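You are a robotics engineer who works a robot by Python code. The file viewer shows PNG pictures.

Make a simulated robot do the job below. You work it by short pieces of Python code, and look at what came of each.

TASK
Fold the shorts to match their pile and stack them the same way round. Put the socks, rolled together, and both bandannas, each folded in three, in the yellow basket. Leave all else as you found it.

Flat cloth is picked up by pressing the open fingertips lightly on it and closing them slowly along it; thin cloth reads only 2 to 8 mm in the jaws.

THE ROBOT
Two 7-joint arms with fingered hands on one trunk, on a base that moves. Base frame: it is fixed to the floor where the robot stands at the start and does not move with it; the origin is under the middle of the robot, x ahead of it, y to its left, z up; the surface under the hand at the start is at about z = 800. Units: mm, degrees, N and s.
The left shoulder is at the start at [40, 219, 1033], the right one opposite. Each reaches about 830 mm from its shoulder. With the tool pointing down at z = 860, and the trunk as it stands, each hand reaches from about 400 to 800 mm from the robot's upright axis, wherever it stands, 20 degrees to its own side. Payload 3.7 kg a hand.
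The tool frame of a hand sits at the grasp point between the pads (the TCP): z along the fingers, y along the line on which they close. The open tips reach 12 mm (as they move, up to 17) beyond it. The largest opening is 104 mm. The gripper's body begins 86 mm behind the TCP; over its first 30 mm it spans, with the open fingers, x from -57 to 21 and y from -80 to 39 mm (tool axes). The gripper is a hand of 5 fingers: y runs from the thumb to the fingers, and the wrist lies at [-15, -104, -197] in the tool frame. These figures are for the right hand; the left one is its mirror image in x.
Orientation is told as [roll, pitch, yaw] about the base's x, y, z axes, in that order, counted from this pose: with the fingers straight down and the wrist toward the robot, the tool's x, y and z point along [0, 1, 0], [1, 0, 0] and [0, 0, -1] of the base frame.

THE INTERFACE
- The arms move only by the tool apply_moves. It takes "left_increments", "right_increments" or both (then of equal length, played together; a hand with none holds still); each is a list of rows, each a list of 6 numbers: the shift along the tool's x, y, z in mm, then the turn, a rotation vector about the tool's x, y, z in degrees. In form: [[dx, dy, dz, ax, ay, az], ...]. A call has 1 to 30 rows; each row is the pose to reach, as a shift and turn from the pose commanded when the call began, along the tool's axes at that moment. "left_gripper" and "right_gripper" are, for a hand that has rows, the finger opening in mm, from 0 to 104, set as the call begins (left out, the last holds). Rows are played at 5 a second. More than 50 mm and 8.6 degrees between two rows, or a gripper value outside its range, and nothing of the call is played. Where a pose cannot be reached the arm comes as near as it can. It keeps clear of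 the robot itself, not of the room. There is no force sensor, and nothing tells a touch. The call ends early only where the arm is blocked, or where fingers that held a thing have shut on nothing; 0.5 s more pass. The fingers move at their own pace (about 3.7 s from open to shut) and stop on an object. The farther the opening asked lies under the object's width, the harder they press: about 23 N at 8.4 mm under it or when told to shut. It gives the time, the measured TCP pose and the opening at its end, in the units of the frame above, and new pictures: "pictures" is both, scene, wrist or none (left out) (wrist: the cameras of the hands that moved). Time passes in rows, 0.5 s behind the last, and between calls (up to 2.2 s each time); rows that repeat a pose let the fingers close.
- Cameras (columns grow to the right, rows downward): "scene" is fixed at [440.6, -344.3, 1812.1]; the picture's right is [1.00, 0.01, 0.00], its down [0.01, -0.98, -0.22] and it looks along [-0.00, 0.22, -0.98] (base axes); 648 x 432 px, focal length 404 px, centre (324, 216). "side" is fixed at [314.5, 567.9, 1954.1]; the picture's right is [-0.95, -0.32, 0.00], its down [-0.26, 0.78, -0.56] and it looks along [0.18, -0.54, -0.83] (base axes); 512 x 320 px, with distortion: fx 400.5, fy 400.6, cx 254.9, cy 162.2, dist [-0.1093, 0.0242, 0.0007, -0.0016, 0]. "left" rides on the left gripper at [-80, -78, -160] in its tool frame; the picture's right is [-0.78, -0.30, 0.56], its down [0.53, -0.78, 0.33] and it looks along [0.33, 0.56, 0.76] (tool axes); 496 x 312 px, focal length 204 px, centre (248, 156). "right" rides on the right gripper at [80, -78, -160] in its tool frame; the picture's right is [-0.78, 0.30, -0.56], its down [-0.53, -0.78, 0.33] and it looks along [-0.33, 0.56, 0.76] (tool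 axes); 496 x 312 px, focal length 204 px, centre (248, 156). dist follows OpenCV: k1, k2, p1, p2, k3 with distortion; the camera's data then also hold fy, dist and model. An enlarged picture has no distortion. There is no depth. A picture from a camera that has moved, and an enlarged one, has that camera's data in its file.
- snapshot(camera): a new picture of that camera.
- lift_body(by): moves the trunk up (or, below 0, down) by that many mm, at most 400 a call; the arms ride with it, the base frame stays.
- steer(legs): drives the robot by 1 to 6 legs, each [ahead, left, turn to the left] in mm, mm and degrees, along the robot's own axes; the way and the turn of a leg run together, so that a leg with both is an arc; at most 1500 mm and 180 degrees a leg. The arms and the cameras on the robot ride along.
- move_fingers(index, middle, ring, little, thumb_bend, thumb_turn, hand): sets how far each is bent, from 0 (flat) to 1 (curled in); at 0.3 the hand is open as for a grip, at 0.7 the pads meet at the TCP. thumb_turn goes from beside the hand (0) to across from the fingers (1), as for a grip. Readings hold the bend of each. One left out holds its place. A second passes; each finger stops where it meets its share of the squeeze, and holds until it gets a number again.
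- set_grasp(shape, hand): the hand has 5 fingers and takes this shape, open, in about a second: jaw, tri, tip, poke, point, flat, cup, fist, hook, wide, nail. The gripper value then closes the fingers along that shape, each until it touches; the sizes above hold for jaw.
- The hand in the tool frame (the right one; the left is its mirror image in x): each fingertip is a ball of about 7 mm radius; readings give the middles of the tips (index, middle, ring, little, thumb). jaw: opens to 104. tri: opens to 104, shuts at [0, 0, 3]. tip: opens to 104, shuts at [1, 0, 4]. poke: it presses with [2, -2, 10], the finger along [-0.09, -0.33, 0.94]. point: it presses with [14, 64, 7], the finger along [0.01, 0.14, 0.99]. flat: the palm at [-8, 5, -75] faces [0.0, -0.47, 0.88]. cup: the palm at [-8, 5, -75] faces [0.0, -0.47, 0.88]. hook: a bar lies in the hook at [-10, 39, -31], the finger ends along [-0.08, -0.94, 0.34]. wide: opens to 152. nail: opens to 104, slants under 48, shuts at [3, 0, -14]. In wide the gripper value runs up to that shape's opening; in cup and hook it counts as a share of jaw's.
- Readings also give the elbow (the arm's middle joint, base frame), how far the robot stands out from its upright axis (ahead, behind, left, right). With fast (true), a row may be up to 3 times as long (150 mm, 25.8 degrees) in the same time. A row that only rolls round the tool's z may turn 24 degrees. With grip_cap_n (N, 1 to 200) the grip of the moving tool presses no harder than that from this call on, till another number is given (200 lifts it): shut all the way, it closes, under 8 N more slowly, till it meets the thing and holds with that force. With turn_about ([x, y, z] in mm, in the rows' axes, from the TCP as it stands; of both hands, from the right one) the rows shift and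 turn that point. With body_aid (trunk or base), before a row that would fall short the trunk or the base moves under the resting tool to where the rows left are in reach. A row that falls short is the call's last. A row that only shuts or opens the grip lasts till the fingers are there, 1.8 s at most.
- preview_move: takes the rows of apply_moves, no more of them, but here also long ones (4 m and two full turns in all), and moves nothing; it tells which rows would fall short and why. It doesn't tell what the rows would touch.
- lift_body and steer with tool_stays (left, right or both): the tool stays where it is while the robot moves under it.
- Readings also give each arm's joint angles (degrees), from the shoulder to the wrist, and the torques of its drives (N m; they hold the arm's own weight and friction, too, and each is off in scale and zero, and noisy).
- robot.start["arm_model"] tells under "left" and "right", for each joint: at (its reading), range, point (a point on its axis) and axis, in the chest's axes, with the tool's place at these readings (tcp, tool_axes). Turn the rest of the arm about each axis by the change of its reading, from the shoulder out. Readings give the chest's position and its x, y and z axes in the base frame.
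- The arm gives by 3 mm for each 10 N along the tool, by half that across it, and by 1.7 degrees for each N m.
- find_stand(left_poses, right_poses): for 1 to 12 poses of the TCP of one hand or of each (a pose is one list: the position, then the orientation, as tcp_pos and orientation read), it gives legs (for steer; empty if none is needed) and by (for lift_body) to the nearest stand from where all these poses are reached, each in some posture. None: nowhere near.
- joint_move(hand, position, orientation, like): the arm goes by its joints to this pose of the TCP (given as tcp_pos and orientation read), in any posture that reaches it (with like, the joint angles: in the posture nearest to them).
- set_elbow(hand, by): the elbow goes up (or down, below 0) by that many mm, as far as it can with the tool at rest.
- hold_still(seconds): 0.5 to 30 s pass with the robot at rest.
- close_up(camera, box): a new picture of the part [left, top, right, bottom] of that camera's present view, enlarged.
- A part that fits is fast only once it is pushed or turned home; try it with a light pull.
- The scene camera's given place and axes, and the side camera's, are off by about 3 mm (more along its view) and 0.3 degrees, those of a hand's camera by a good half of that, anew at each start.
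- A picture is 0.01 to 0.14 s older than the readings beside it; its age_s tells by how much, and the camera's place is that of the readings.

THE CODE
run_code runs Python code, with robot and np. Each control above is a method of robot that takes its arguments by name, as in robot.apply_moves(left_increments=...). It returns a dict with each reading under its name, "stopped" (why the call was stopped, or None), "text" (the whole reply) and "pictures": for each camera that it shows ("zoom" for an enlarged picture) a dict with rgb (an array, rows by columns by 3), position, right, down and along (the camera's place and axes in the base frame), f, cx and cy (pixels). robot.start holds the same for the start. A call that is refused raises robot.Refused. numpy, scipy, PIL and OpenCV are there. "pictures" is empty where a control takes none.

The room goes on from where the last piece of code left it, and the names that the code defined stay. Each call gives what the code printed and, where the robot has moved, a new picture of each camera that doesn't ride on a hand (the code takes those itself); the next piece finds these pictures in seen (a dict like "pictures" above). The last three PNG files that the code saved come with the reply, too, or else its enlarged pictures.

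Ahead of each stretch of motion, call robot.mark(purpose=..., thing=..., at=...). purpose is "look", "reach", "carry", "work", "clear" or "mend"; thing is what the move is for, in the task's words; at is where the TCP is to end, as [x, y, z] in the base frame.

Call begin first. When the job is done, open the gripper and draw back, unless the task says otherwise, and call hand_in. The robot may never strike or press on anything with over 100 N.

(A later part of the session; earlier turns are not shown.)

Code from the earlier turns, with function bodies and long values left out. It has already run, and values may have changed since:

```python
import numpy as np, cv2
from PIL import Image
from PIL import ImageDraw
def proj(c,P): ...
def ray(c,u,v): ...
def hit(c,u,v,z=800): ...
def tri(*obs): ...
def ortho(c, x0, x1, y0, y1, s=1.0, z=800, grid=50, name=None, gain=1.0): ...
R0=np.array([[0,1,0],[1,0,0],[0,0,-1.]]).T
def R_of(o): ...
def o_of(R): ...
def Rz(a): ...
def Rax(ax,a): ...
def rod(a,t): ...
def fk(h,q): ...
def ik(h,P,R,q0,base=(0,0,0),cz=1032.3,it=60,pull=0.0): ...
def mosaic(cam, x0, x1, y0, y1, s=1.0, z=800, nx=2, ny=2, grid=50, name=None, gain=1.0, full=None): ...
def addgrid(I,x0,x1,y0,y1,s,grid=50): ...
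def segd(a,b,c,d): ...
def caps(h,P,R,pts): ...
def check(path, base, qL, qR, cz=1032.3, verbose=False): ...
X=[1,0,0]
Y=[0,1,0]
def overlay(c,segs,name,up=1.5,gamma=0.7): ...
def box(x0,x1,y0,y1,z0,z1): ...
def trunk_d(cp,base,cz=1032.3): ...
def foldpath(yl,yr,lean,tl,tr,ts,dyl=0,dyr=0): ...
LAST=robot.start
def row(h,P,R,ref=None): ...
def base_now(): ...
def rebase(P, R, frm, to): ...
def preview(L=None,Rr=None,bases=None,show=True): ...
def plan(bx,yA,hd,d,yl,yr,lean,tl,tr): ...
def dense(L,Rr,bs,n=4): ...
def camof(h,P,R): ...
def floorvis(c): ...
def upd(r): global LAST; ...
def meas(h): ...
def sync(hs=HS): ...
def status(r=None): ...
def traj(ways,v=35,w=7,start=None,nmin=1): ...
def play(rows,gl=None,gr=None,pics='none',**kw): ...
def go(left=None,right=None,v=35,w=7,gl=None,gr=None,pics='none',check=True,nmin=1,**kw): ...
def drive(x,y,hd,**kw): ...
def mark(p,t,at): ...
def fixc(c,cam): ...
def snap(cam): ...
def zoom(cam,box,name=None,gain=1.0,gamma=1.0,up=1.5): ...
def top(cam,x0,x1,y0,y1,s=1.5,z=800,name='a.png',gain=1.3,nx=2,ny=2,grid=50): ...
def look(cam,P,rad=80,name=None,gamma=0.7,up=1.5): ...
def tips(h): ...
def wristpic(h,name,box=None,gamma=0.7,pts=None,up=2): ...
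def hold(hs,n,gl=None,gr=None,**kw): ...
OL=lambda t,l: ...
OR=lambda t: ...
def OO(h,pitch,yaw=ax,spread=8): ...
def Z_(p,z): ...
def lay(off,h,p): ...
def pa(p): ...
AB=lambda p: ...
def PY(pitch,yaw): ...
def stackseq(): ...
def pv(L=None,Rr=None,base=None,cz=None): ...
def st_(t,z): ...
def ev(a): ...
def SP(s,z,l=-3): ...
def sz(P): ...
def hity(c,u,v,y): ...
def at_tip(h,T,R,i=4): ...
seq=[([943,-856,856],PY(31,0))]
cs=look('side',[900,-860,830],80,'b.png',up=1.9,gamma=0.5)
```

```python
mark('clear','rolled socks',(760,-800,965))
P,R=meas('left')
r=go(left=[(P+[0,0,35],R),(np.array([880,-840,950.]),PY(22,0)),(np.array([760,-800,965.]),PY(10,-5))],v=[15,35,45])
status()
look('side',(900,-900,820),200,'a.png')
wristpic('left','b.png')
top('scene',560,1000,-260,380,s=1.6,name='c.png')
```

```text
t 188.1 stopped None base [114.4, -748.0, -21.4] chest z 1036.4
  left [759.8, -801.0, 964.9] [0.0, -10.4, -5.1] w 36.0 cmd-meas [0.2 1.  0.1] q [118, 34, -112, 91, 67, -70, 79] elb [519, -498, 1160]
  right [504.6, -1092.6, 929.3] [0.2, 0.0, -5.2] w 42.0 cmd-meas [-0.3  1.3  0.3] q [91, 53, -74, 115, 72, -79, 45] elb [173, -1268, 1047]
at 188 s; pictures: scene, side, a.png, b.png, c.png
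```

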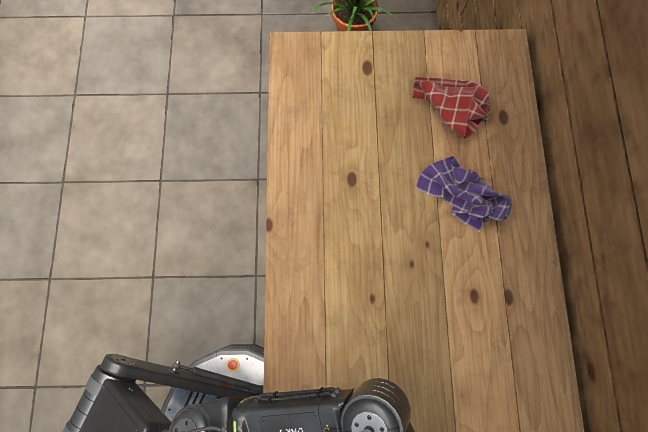

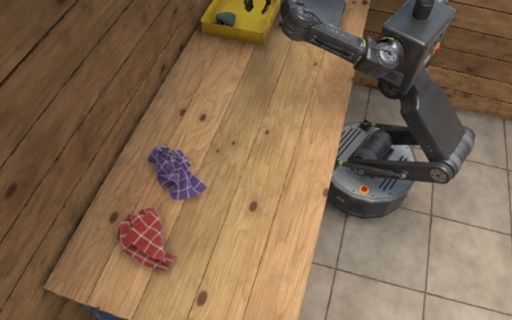

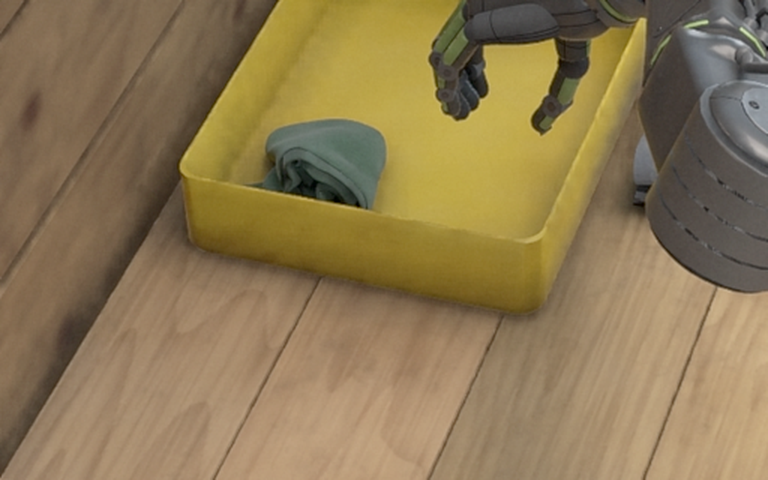

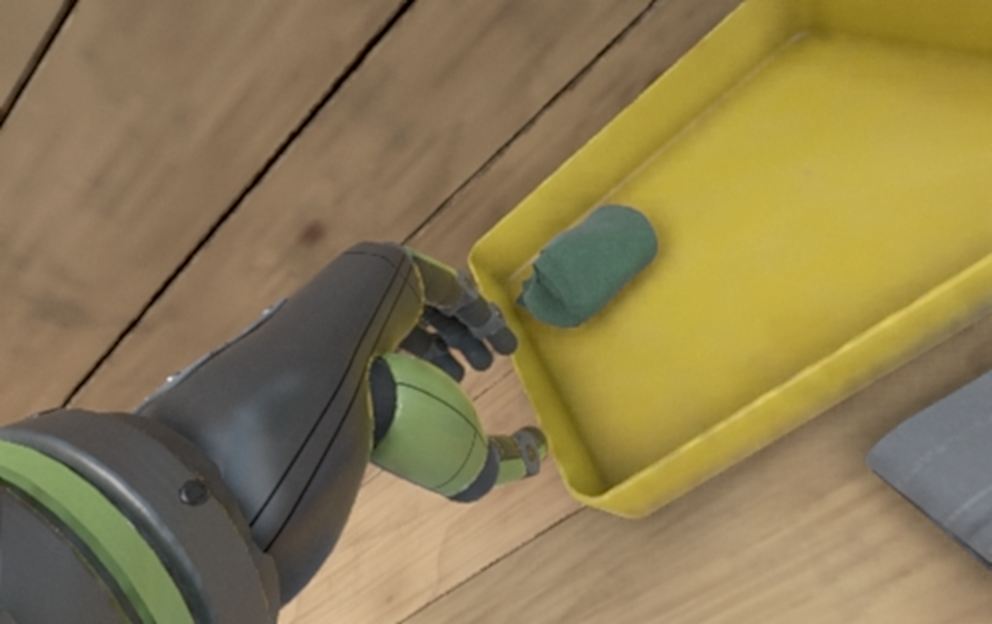

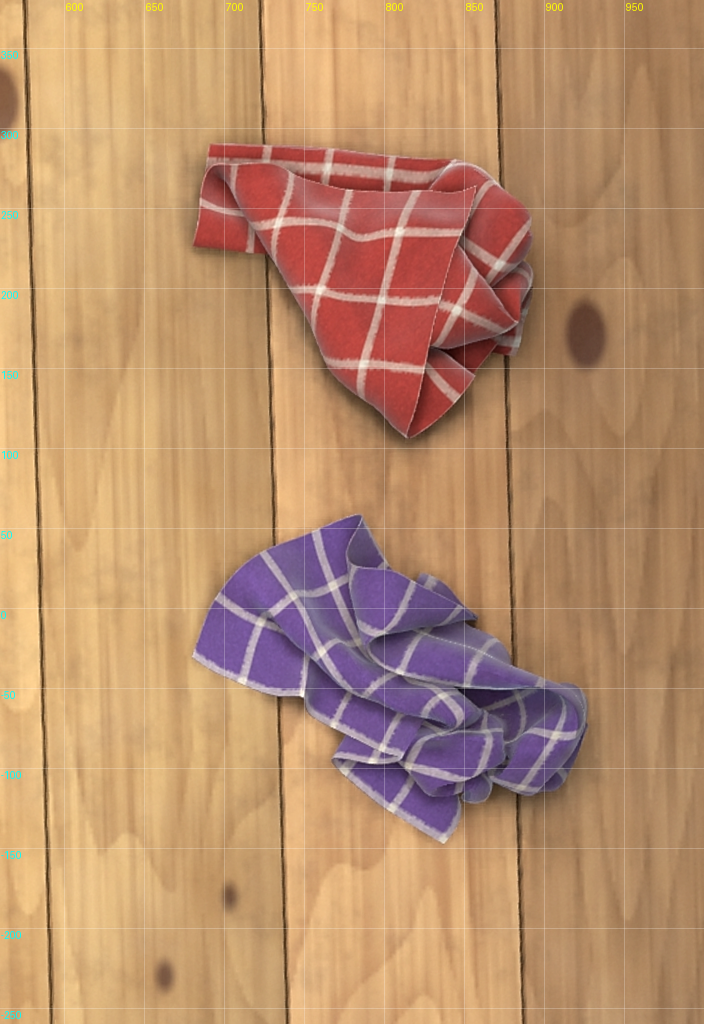

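```python
cs=look('scene',(800,-50,815),115,'a.png',gamma=0.8)
cd=look('side',(800,-50,815),115,'b.png',gamma=0.7)
top('side',650,950,-200,100,s=3,name='c.png',gain=1.6)
print(cs['rgb'].shape,cd['rgb'].shape)
```

```text
(432, 648, 3) (320, 512, 3)
at 188 s; pictures: a.png, b.png, c.png
```

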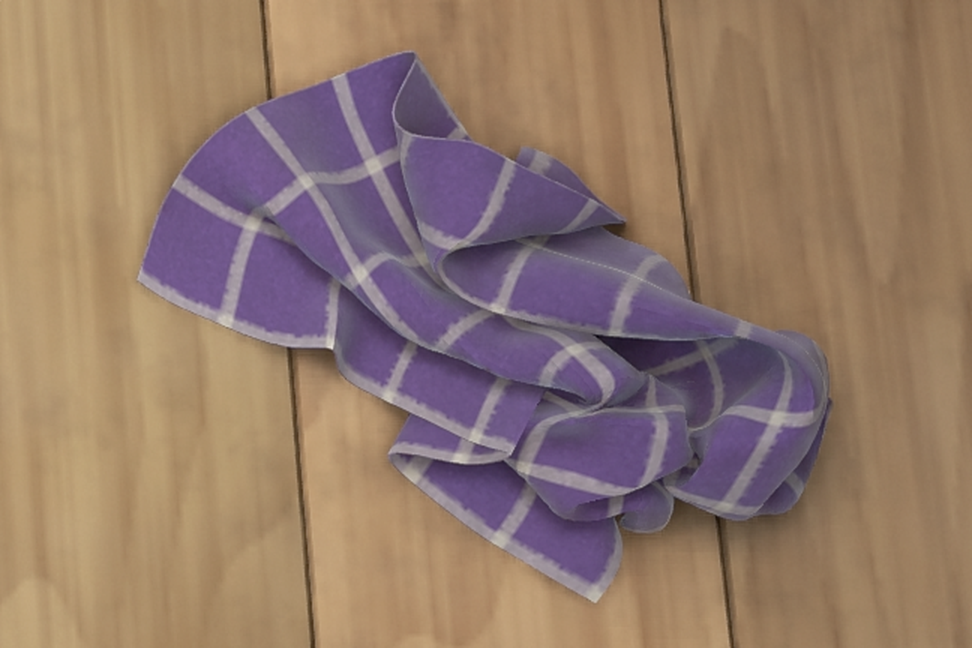

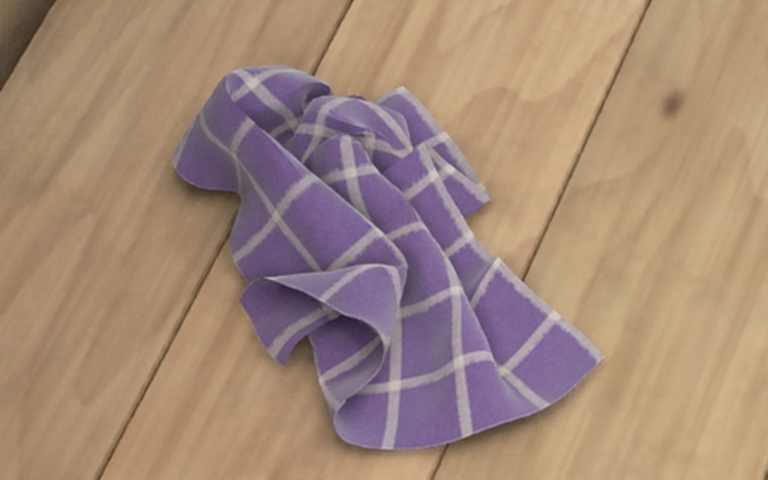

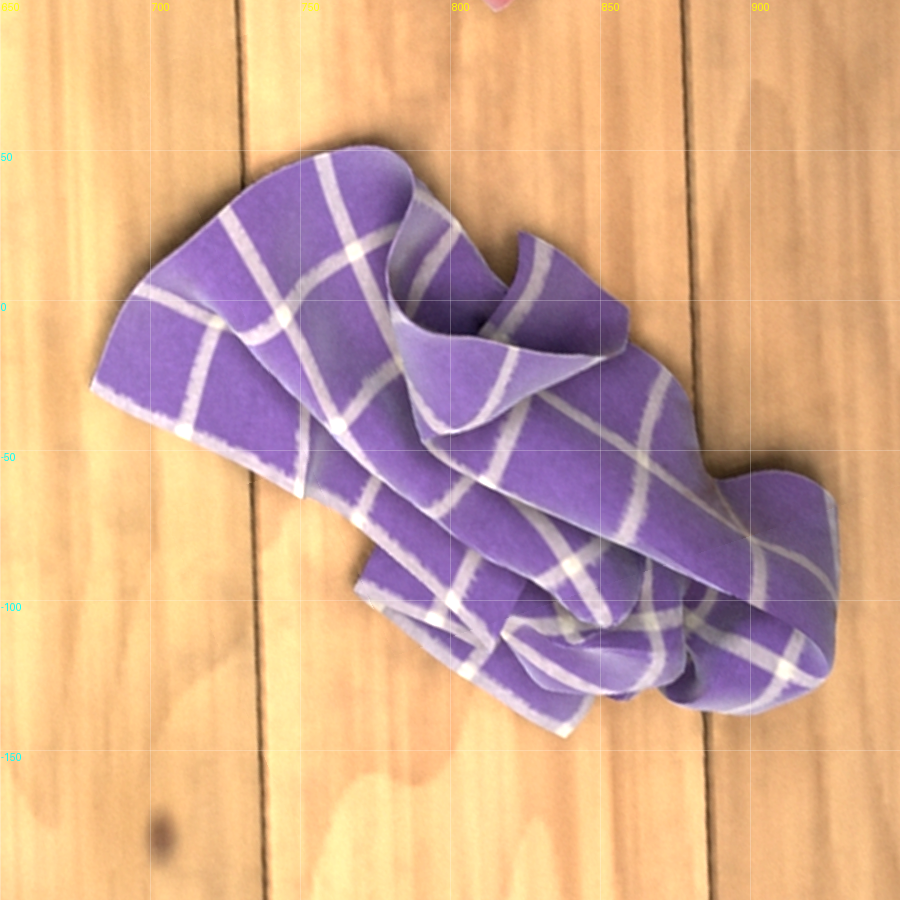

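```python
cs=look('scene',(825,-120,810),55,'a.png',gamma=0.8)
cd=look('side',(825,-120,810),55,'b.png',gamma=0.7,up=1.9)
top('scene',740,900,-180,-50,s=6,name='c.png',gain=1.5,grid=20,nx=1,ny=1)
```

```text
at 188 s; pictures: a.png, b.png, c.png
```

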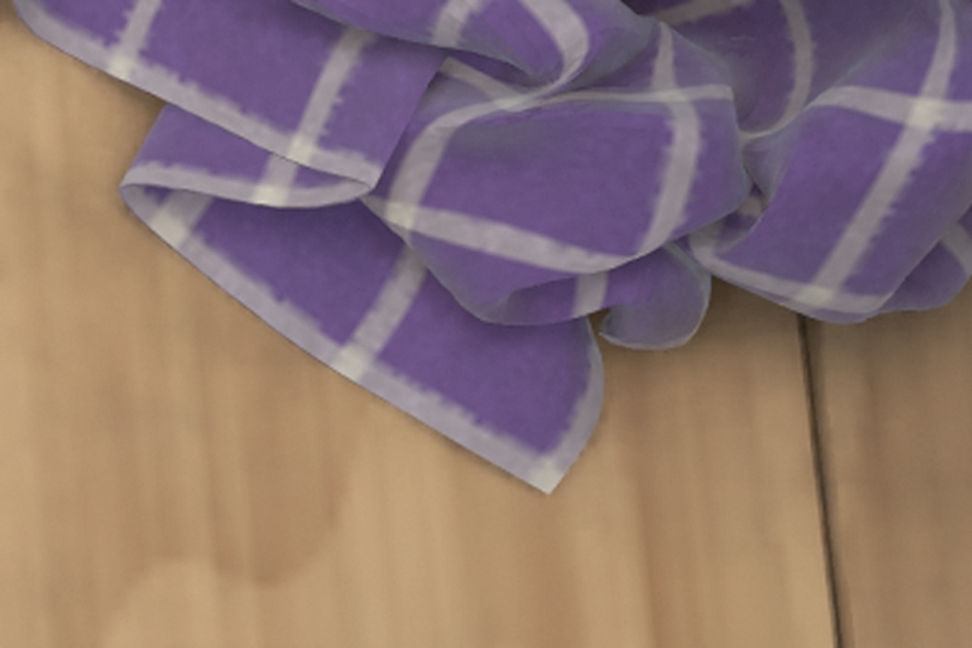

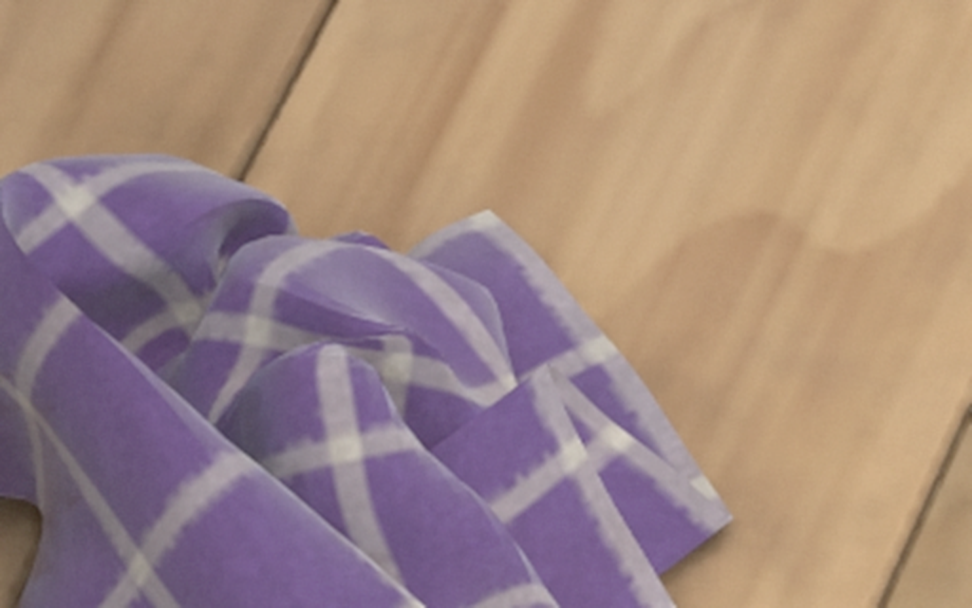

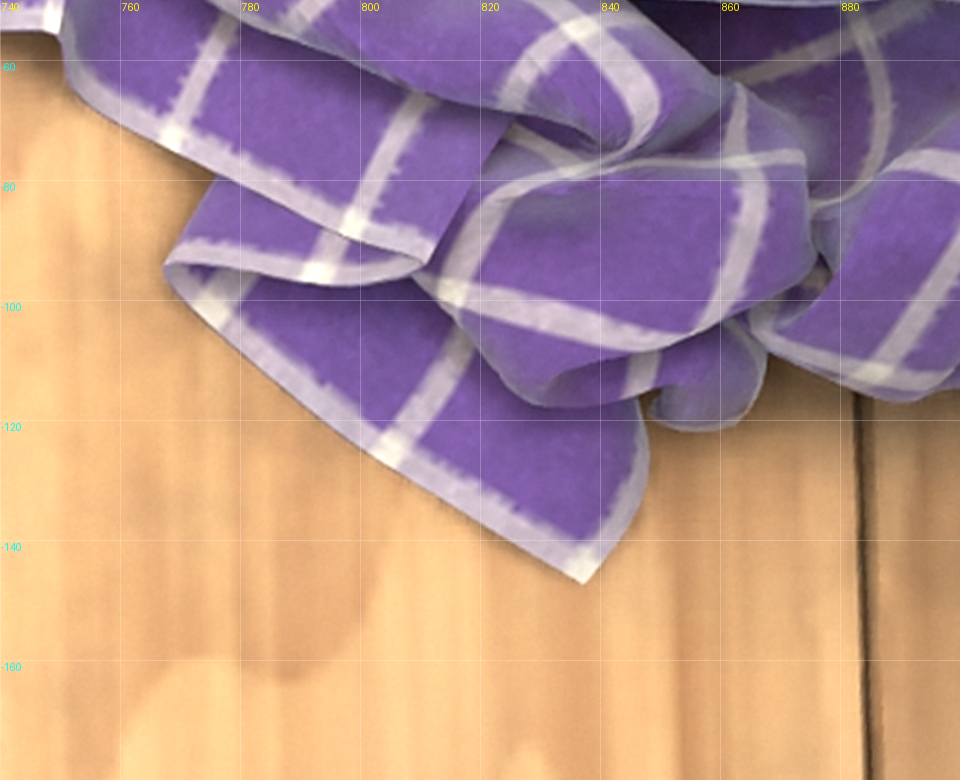

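```python
S=(150,-140,0)
print(pv([((700,-15,811),PY(0,20))],[((821,-155,811),PY(0,35))],base=S))
print(pv([((700,-15,811),PY(0,20)),((800,0,1130),PY(25,-8)),((930,0,1110),PY(35,-8)),((700,0,900),PY(10,-8)),((570,0,815),PY(0,-8))],
         [((770,-260,811),PY(0,35)),((800,-280,1130),PY(25,8)),((930,-280,1110),PY(35,8)),((700,-280,900),PY(10,8)),((570,-280,815),PY(0,8))],base=S))
print(LAST['right_fingertips'],LAST['left_fingertips'])
print([k for k in LAST if 'stand' in k or 'out' in k], LAST['text'][-900:])
```

```text
[]
[]
[[5.6, 28.6, 3.9], [-10.8, 27.8, 4.9], [-27.9, 29.2, -0.4], [-42.0, 31.1, -12.0], [-0.1, -29.3, 3.0]] [[-6.3, 24.7, 4.6], [10.8, 25.2, 3.6], [27.1, 24.7, 0.1], [42.2, 27.9, -12.0], [-0.8, -26.2, 3.1]]
["left joints allow a turn about the tool's z of", 'stands out']  66.6, -70.4, 78.6]
left_joint torques: [14.72, -2.67, 7.48, -1.48, -0.82, 0.18, 0.17]
left_elbow: [519.1, -497.8, 1160.0]
right_tcp_pos: [504.6, -1092.6, 929.3]
right_orientation: [0.2, 0.0, -5.2]
right_grip_width: 42.0
right_shape: jaw
right_bend: [0.54, 0.54, 0.53, 0.54, 0.53, 1.0]
right_fingertips: [[5.6, 28.6, 3.9], [-10.8, 27.8, 4.9], [-27.9, 29.2, -0.4], [-42.0, 31.1, -12.0], [-0.1, -29.3, 3.0]]
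right_joint angles: [91.2, 53.3, -73.5, 114.9, 71.9, -79.2, 45.4]
right_joint torques: [15.82, -0.93, 6.95, -0.8, -0.6, 0.59, 0.06]
right_elbow: [173.1, -1268.0, 1046.9]
left joints allow a turn about the tool's z of: [120.0, -100.0]
trunk travel left (down, up): [-274.0, 198.0]
robot x, y, heading: [114.4, -748.0, -21.4]
stands out: [670.0, 410.0, 460.0, 530.0]
chest position: [116.5, -749.7, 1036.4]
chest axes: [[0.9304, -0.3666, -0.002], [0.3666, 0.9304, 0.0004], [0.0017, -0.0011, 1.0]]
at 188 s; pictures: scene, side
```

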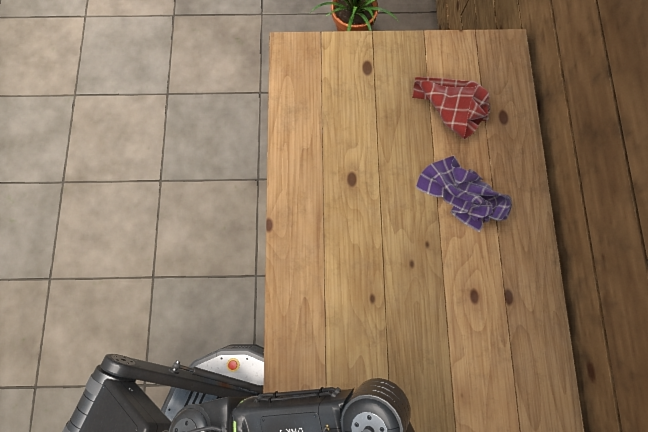

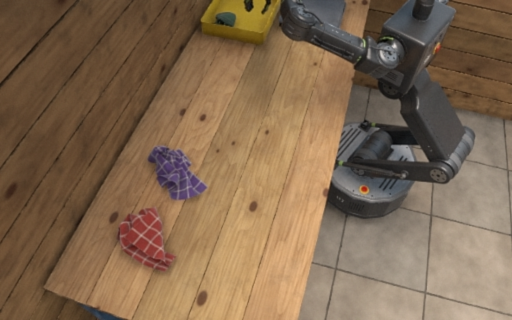

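```python
S=(130,-125,0)
Rb=Rz(35)@Rax(Y,3)@Rax(X,-5)@R0
tt=np.array(LAST['right_fingertips'])@Rb.T; print(np.round(tt,1))
T=np.array([835,-134,808.])
Pb,_=at_tip('right',T,Rb,0); print(Pb)
print(pv([((700,-15,811),PY(0,20))],[(Pb,Rb)],base=S))
print(pv([((700,-15,811),PY(0,20)),((800,15,1130),PY(25,-8)),((915,15,1110),PY(35,-8)),((700,15,900),PY(10,-8)),((550,15,815),PY(0,-8))],
         [((770,-260,811),PY(0,35)),((800,-265,1130),PY(25,8)),((915,-265,1110),PY(35,8)),((700,-265,900),PY(10,8)),((550,-265,815),PY(0,8))],base=S))
```

```text
[[ 20.2  20.5  -5.9]
 [ 29.    6.6  -5.4]
 [ 39.9  -5.9   1.3]
 [ 49.5 -15.1  14. ]
 [-23.9 -17.2  -1.4]]
[ 814.79668615 -154.54188571  813.86404647]
[]
[]
at 188 s; pictures: scene, side
```

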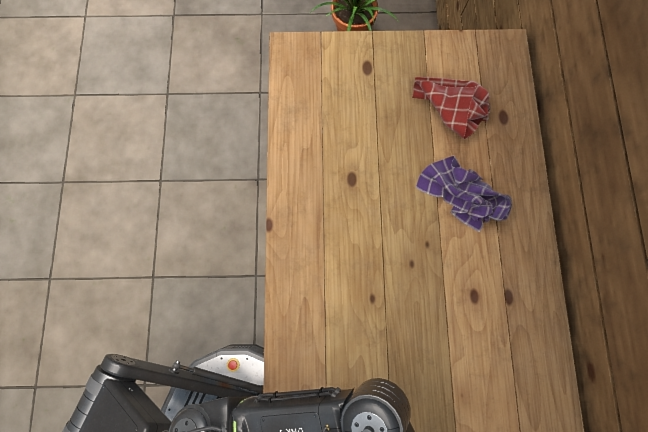

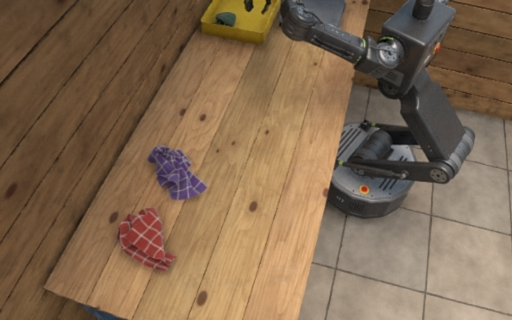

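```python
mark('reach','purple bandanna',Pb)
drive(*S); status()
Rb=Rz(35)@Rax(Y,3)@Rax(X,-7)@R0
Pb,_=at_tip('right',[835,-134,807.5],Rb,0)
r=go(left=[(np.array([690,60,925.]),PY(5,5)),(np.array([660,50,900.]),PY(0,12))],right=[(Pb+[-25,-25,60],Rb),(Pb+[-3,-4,18],Rb)],v=[40,22])
status(); print(np.round(tips('right'),1))
wristpic('right','a.png',pts=[[837,-147,801],[835,-134,801]]+list(tips('right')))
look('side',(825,-120,810),80,'b.png',gamma=0.7,up=1.9)
look('scene',(825,-120,810),80,'c.png',gamma=0.8)
```

```text
t 191.7 stopped None base [133.0, -126.9, -0.1] chest z 1036.5
  left [750.7, 63.5, 965.2] [0.0, -10.2, 16.4] w 36.0 cmd-meas [0. 0. 0.] q [118, 34, -112, 91, 67, -70, 78] elb [416, 257, 1160]
  right [620.0, -300.7, 929.1] [0.2, 0.0, 16.3] w 42.0 cmd-meas [0. 0. 0.] q [91, 53, -74, 115, 72, -79, 46] elb [376, -585, 1047]
t 194.2 stopped None base [133.0, -126.9, -0.1] chest z 1037.0
  left [659.7, 51.2, 900.2] [-0.1, -0.1, 11.8] w 36.0 cmd-meas [ 0.3 -1.2 -0.2] q [116, 41, -112, 109, 70, -73, 83] elb [399, 291, 1142]
  right [811.3, -157.5, 832.0] [-7.1, 3.1, 35.0] w 42.1 cmd-meas [ 0.4 -0.9 -0.5] q [85, 9, -79, 49, 70, -61, 3] elb [487, -372, 1016]
[[ 831.6 -137.1  825.9]
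 [ 840.4 -151.   827. ]
 [ 851.2 -163.3  834.3]
 [ 860.6 -172.1  847.4]
 [ 787.5 -174.8  830.6]]
at 194 s; pictures: scene, side, a.png, b.png, c.png
```

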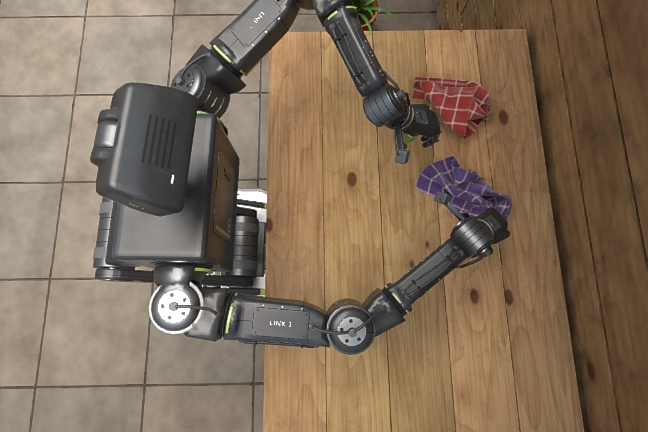

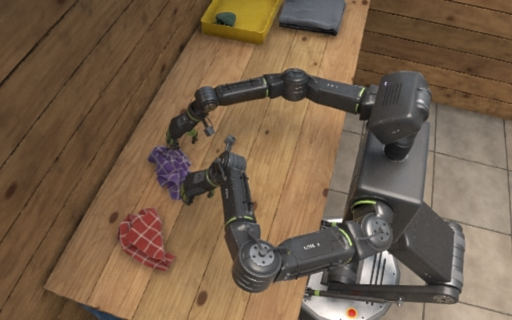

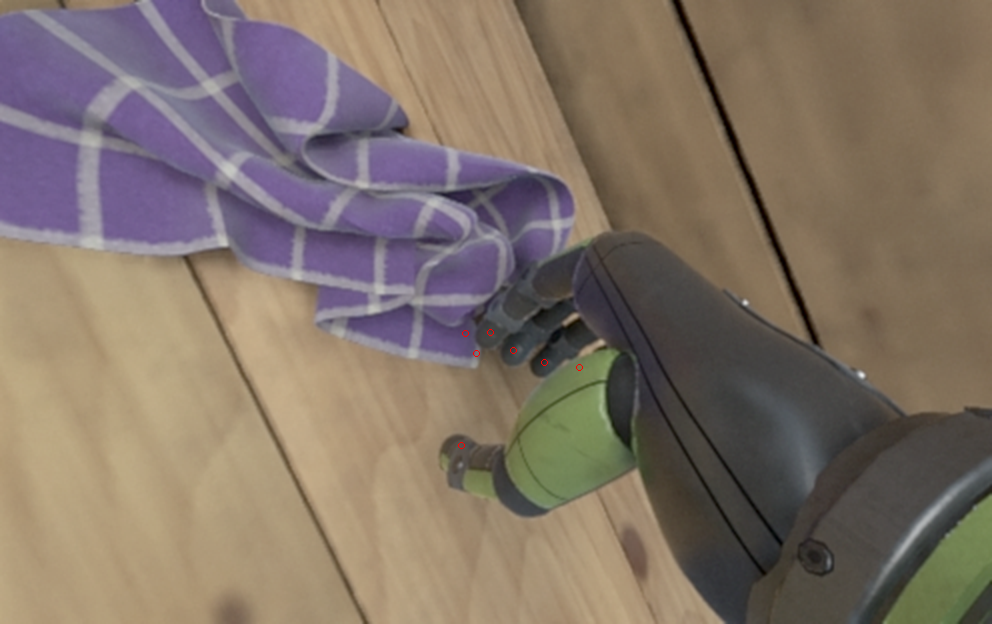

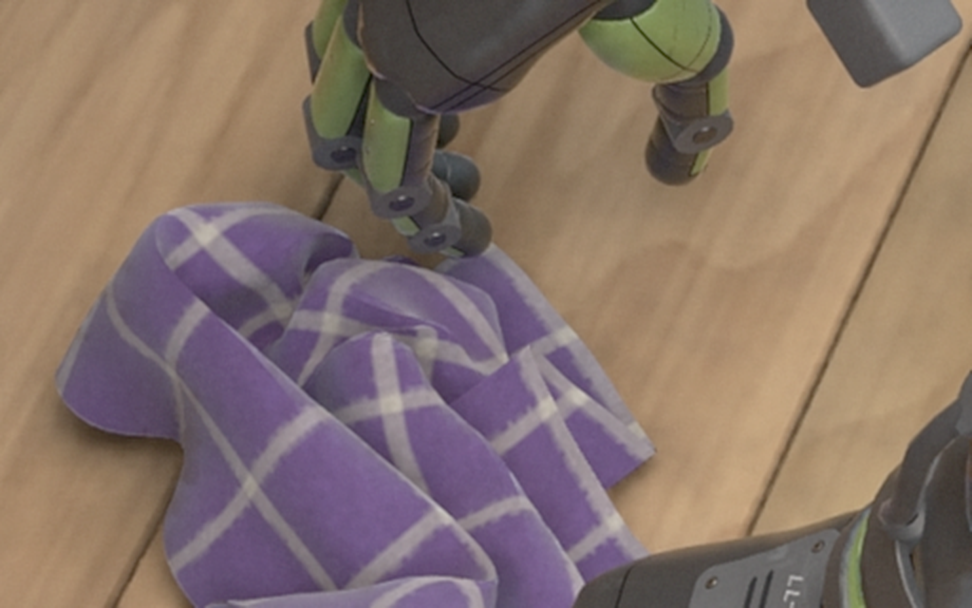

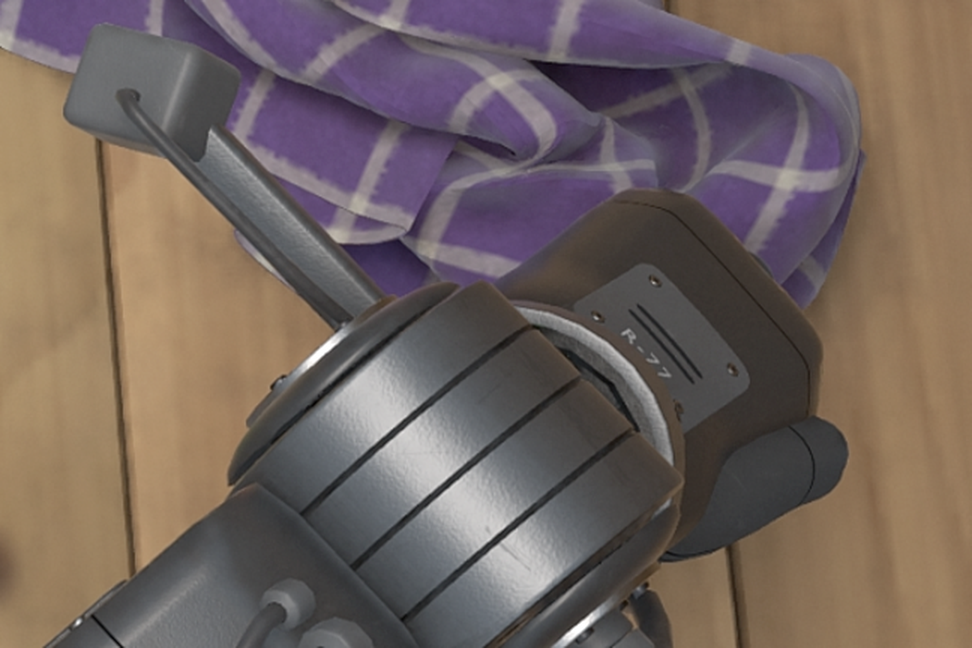

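```python
c=wristpic('right','a.png',box=[170,125,290,200],up=2)
print(c['rgb'].shape)
c0=snap('right')
for u,v in [(477,367),(413,353),(316,321)]: print(np.round(hit(c0,u/2,v/2,801),1))
cl=wristpic('left','b.png',pts=[[680,-29,801]])
```

```text
(312, 496, 3)
[ 833.5 -153.9  801. ]
[ 799.9 -131.1  801. ]
[762.3 -99.8 801. ]
at 194 s; pictures: a.png, b.png
```

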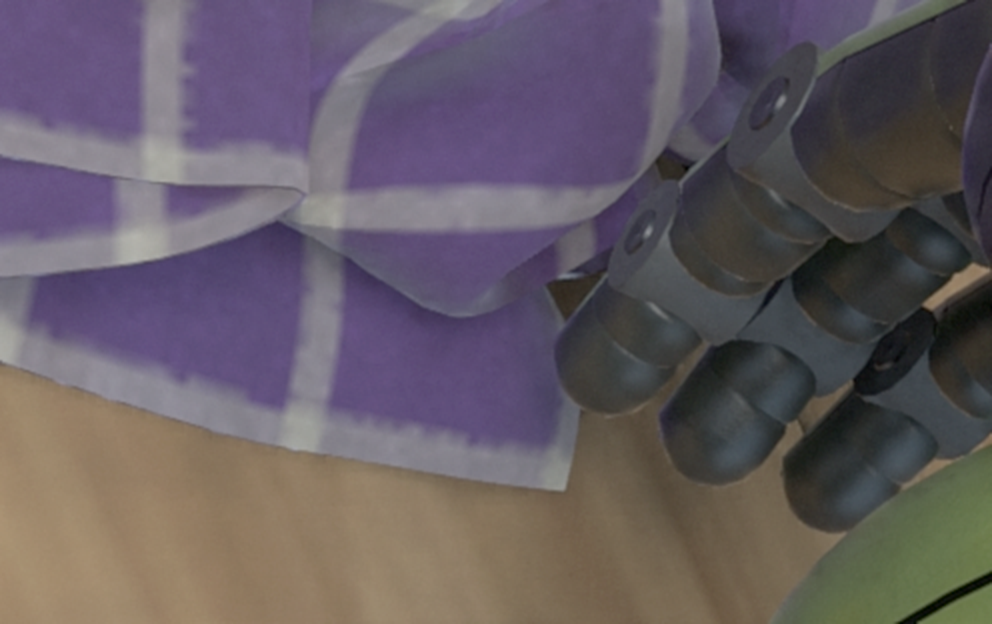

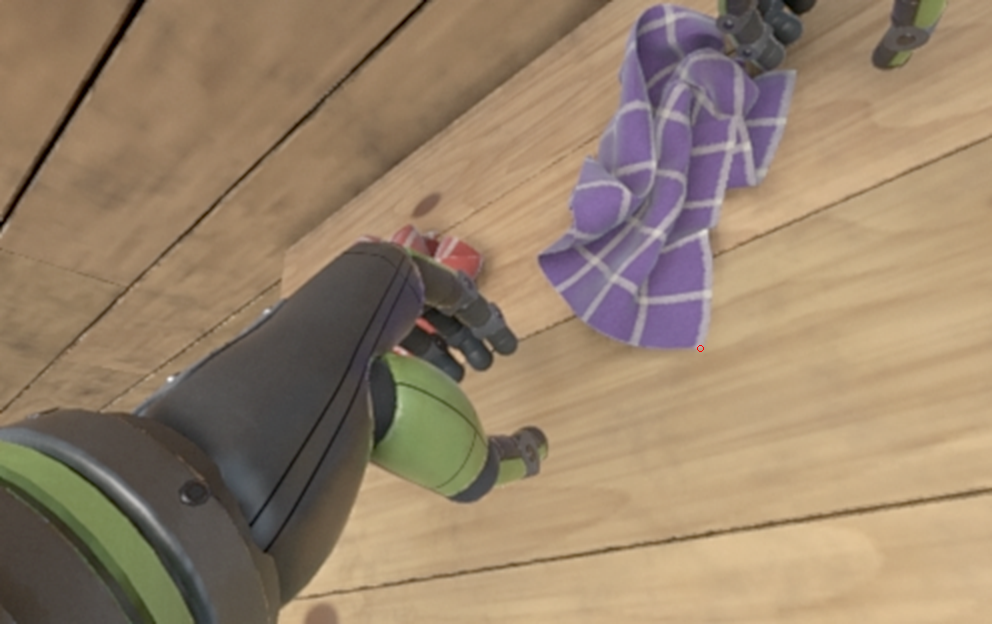

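```python
Pb,_=at_tip('right',[831.5,-140,805.3],Rb,0)
mark('reach','purple bandanna corner',Pb)
r=go(right=[(Pb+[0,0,7],Rb),(Pb,Rb)],v=[12,5])
status(); print(np.round(tips('right'),1))
wristpic('right','a.png',box=[150,110,310,210],up=2)
```

```text
t 195.5 stopped None base [133.0, -126.9, -0.1] chest z 1037.1
  left [660.1, 51.7, 900.1] [-0.1, -0.1, 11.8] w 36.0 cmd-meas [-0.1 -1.7 -0.1] q [116, 41, -112, 108, 70, -72, 83] elb [399, 291, 1142]
  right [811.6, -158.8, 812.9] [-7.1, 2.8, 35.0] w 42.1 cmd-meas [-0.4 -1.6 -1.6] q [83, 9, -79, 49, 69, -59, 3] elb [486, -374, 1005]
[[ 831.9 -138.4  806.9]
 [ 840.7 -152.2  808. ]
 [ 851.5 -164.6  815.3]
 [ 860.8 -173.4  828.5]
 [ 787.8 -176.1  811.4]]
at 195 s; pictures: scene, side, a.png
```

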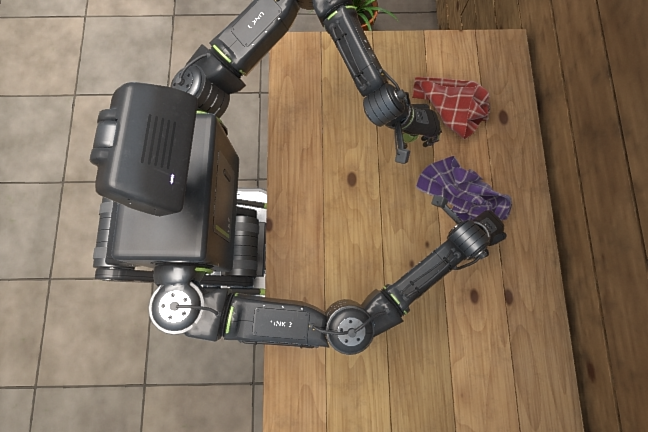

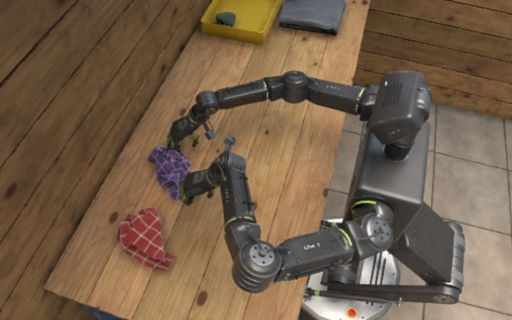

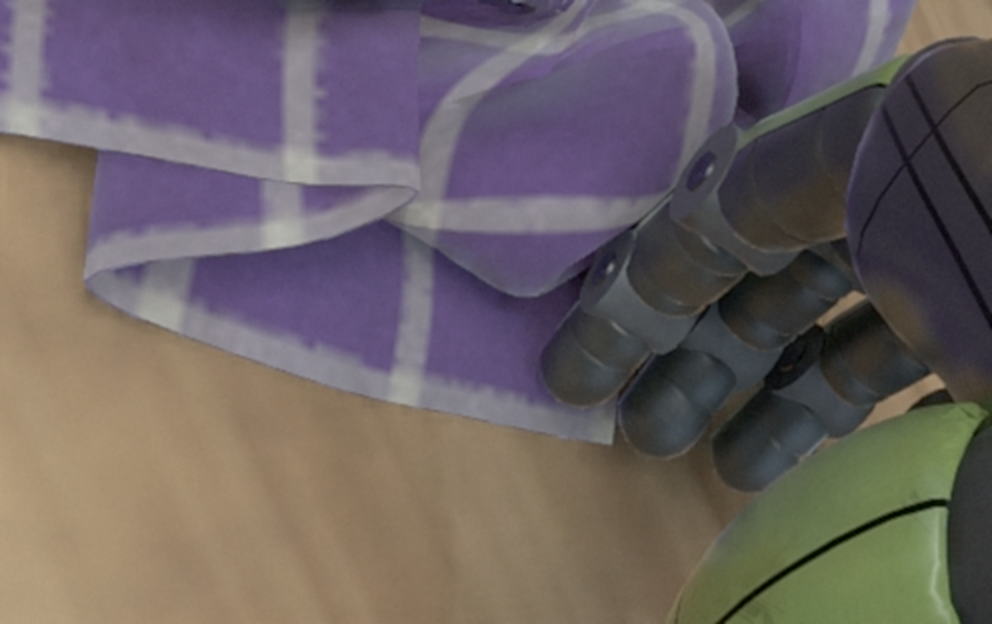

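```python
P1,_=at_tip('right',[835,-175,804.5],Rb,0)
P2,_=at_tip('right',[800,-255,804.5],Rb,0)
mark('work','purple bandanna corner',P2)
r=go(right=[(Pb+[0,-2,-0.8],Rb),(P1,Rb),(P2,Rb)],v=[4,14,20])
status(); print(np.round(tips('right'),1))
wristpic('right','a.png')
look('side',(790,-120,810),170,'b.png',gamma=0.7,up=1.9)
wristpic('left','c.png')
```

```text
t 197.6 stopped None base [133.0, -126.9, -0.1] chest z 1036.6
  left [660.1, 51.2, 900.0] [0.0, -0.1, 11.8] w 36.0 cmd-meas [-0.1 -1.2  0. ] q [116, 41, -112, 108, 70, -72, 83] elb [399, 291, 1142]
  right [780.1, -274.2, 812.4] [-7.0, 2.7, 35.0] w 42.5 cmd-meas [-0.4 -1.2 -1.9] q [81, 30, -78, 69, 72, -60, 2] elb [452, -485, 997]
[[ 798.3 -254.2  806.6]
 [ 809.2 -267.6  807.5]
 [ 820.  -280.   814.8]
 [ 829.3 -288.9  827.9]
 [ 756.3 -291.4  810.8]]
at 198 s; pictures: scene, side, a.png, b.png, c.png
```

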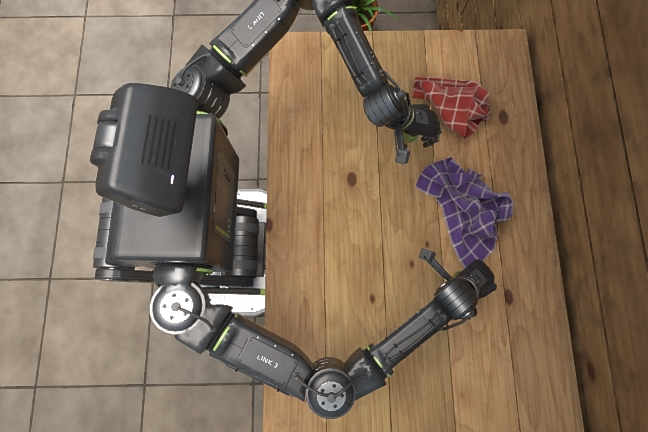

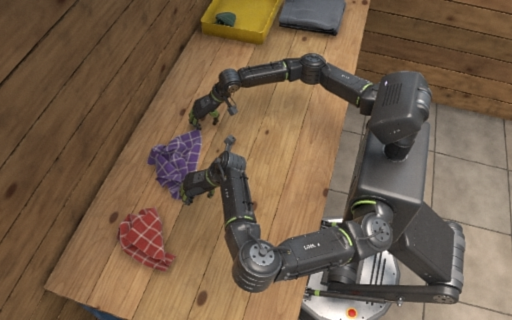

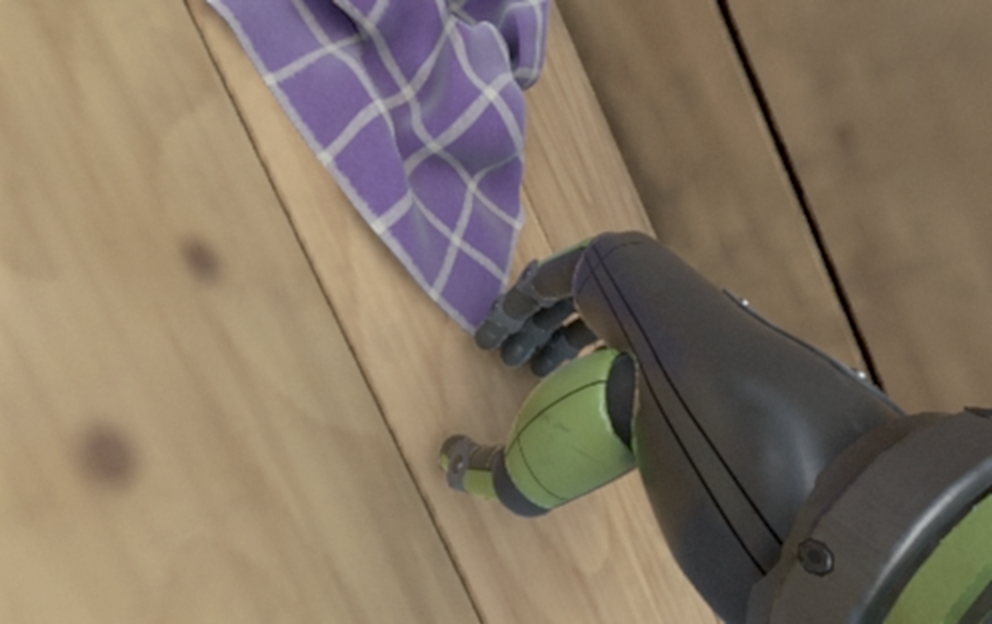

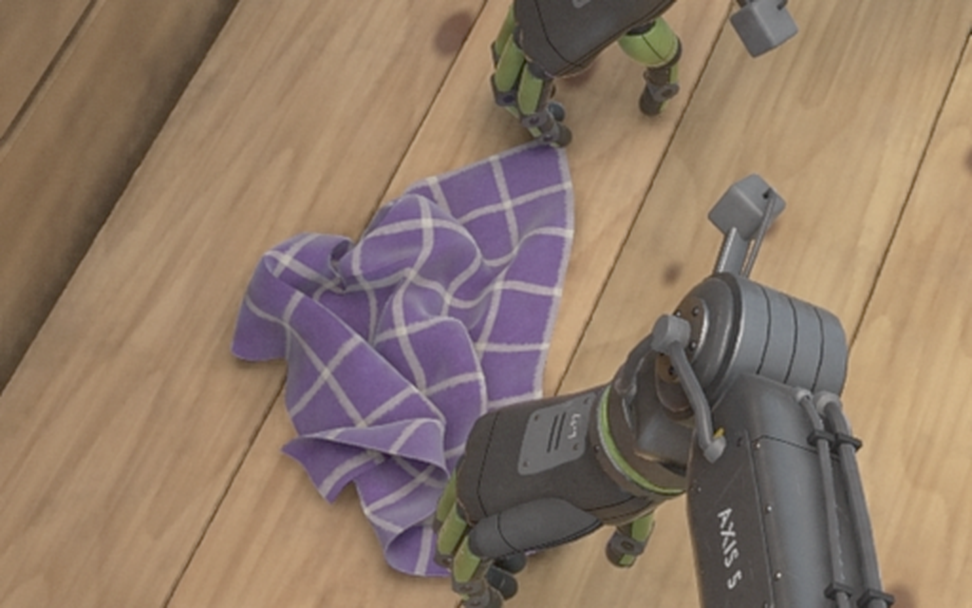

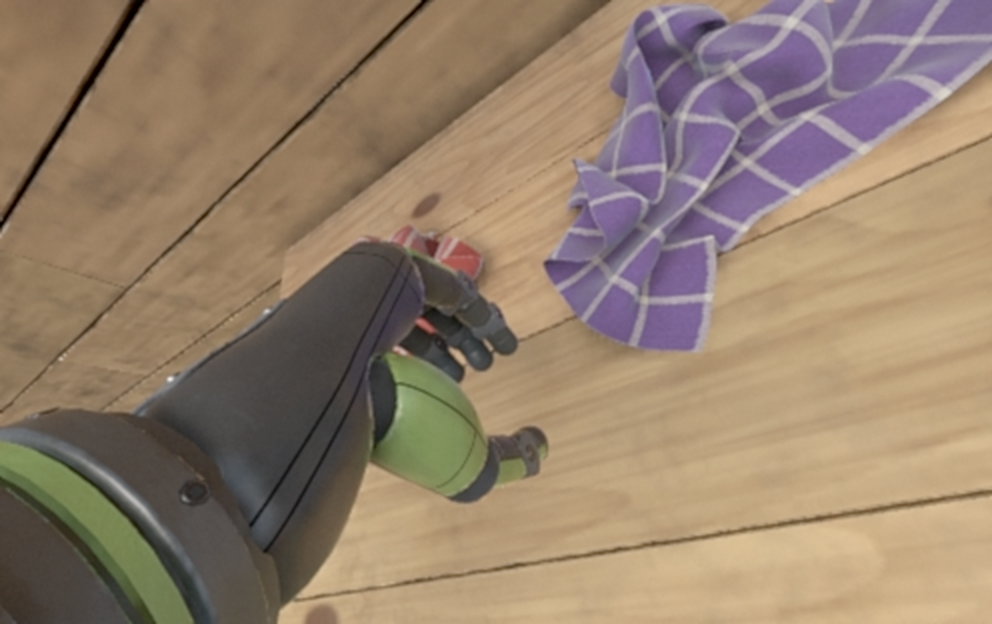

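```python
def wtop(h,x0,x1,y0,y1,s=4,z=801,name='a.png',gamma=0.7,grid=20,pts=None):
    import cv2
    full=snap(h)
    cor=np.array([[x0,y0,z],[x0,y1,z],[x1,y0,z],[x1,y1,z]],float); uv,zz=proj(full,cor)
    H,W=full['rgb'].shape[:2]
    b=[max(0,uv[:,0].min()),max(0,uv[:,1].min()),min(W,uv[:,0].max()),min(H,uv[:,1].max())]
    c=zoom(h,b) if (zz>0).all() and b[2]-b[0]<W*0.9 and b[2]>b[0]+10 and b[3]>b[1]+10 else full
    xs=np.arange(x0,x1,1/s); ys=np.arange(y1,y0,-1/s); Xg,Yg=np.meshgrid(xs,ys)
    uv,zz=proj(c,np.stack([Xg.ravel(),Yg.ravel(),np.full(Xg.size,z)],1))
    im=cv2.remap(np.ascontiguousarray(c['rgb']),uv[:,0].reshape(Xg.shape).astype(np.float32),uv[:,1].reshape(Xg.shape).astype(np.float32),cv2.INTER_CUBIC)
    I=Image.fromarray((255*(im/255.)**gamma).astype(np.uint8)); D=ImageDraw.Draw(I,'RGBA')
    for x in range(int(np.ceil(x0/grid)*grid),int(x1),grid): D.line([((x-x0)*s,0),((x-x0)*s,I.height)],fill=(255,255,255,50)); D.text(((x-x0)*s+2,2),str(x),fill=(255,255,0))
    for y in range(int(np.ceil(y0/grid)*grid),int(y1),grid): D.line([(0,(y1-y)*s),(I.width,(y1-y)*s)],fill=(255,255,255,50)); D.text((2,(y1-y)*s+1),str(y),fill=(0,255,255))
    if pts is not None:
        for p in pts: u,v=(p[0]-x0)*s,(y1-p[1])*s; D.ellipse([u-7*s,v-7*s,u+7*s,v+7*s],outline=(255,0,0))
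    I.save(name); return c
wtop('right',730,890,-300,-150,s=5,name='a.png')
wtop('left',640,800,-100,60,s=5,name='b.png')
top('scene',640,960,-300,80,s=2.4,name='c.png')
```

```text
at 198 s; pictures: a.png, b.png, c.png
```

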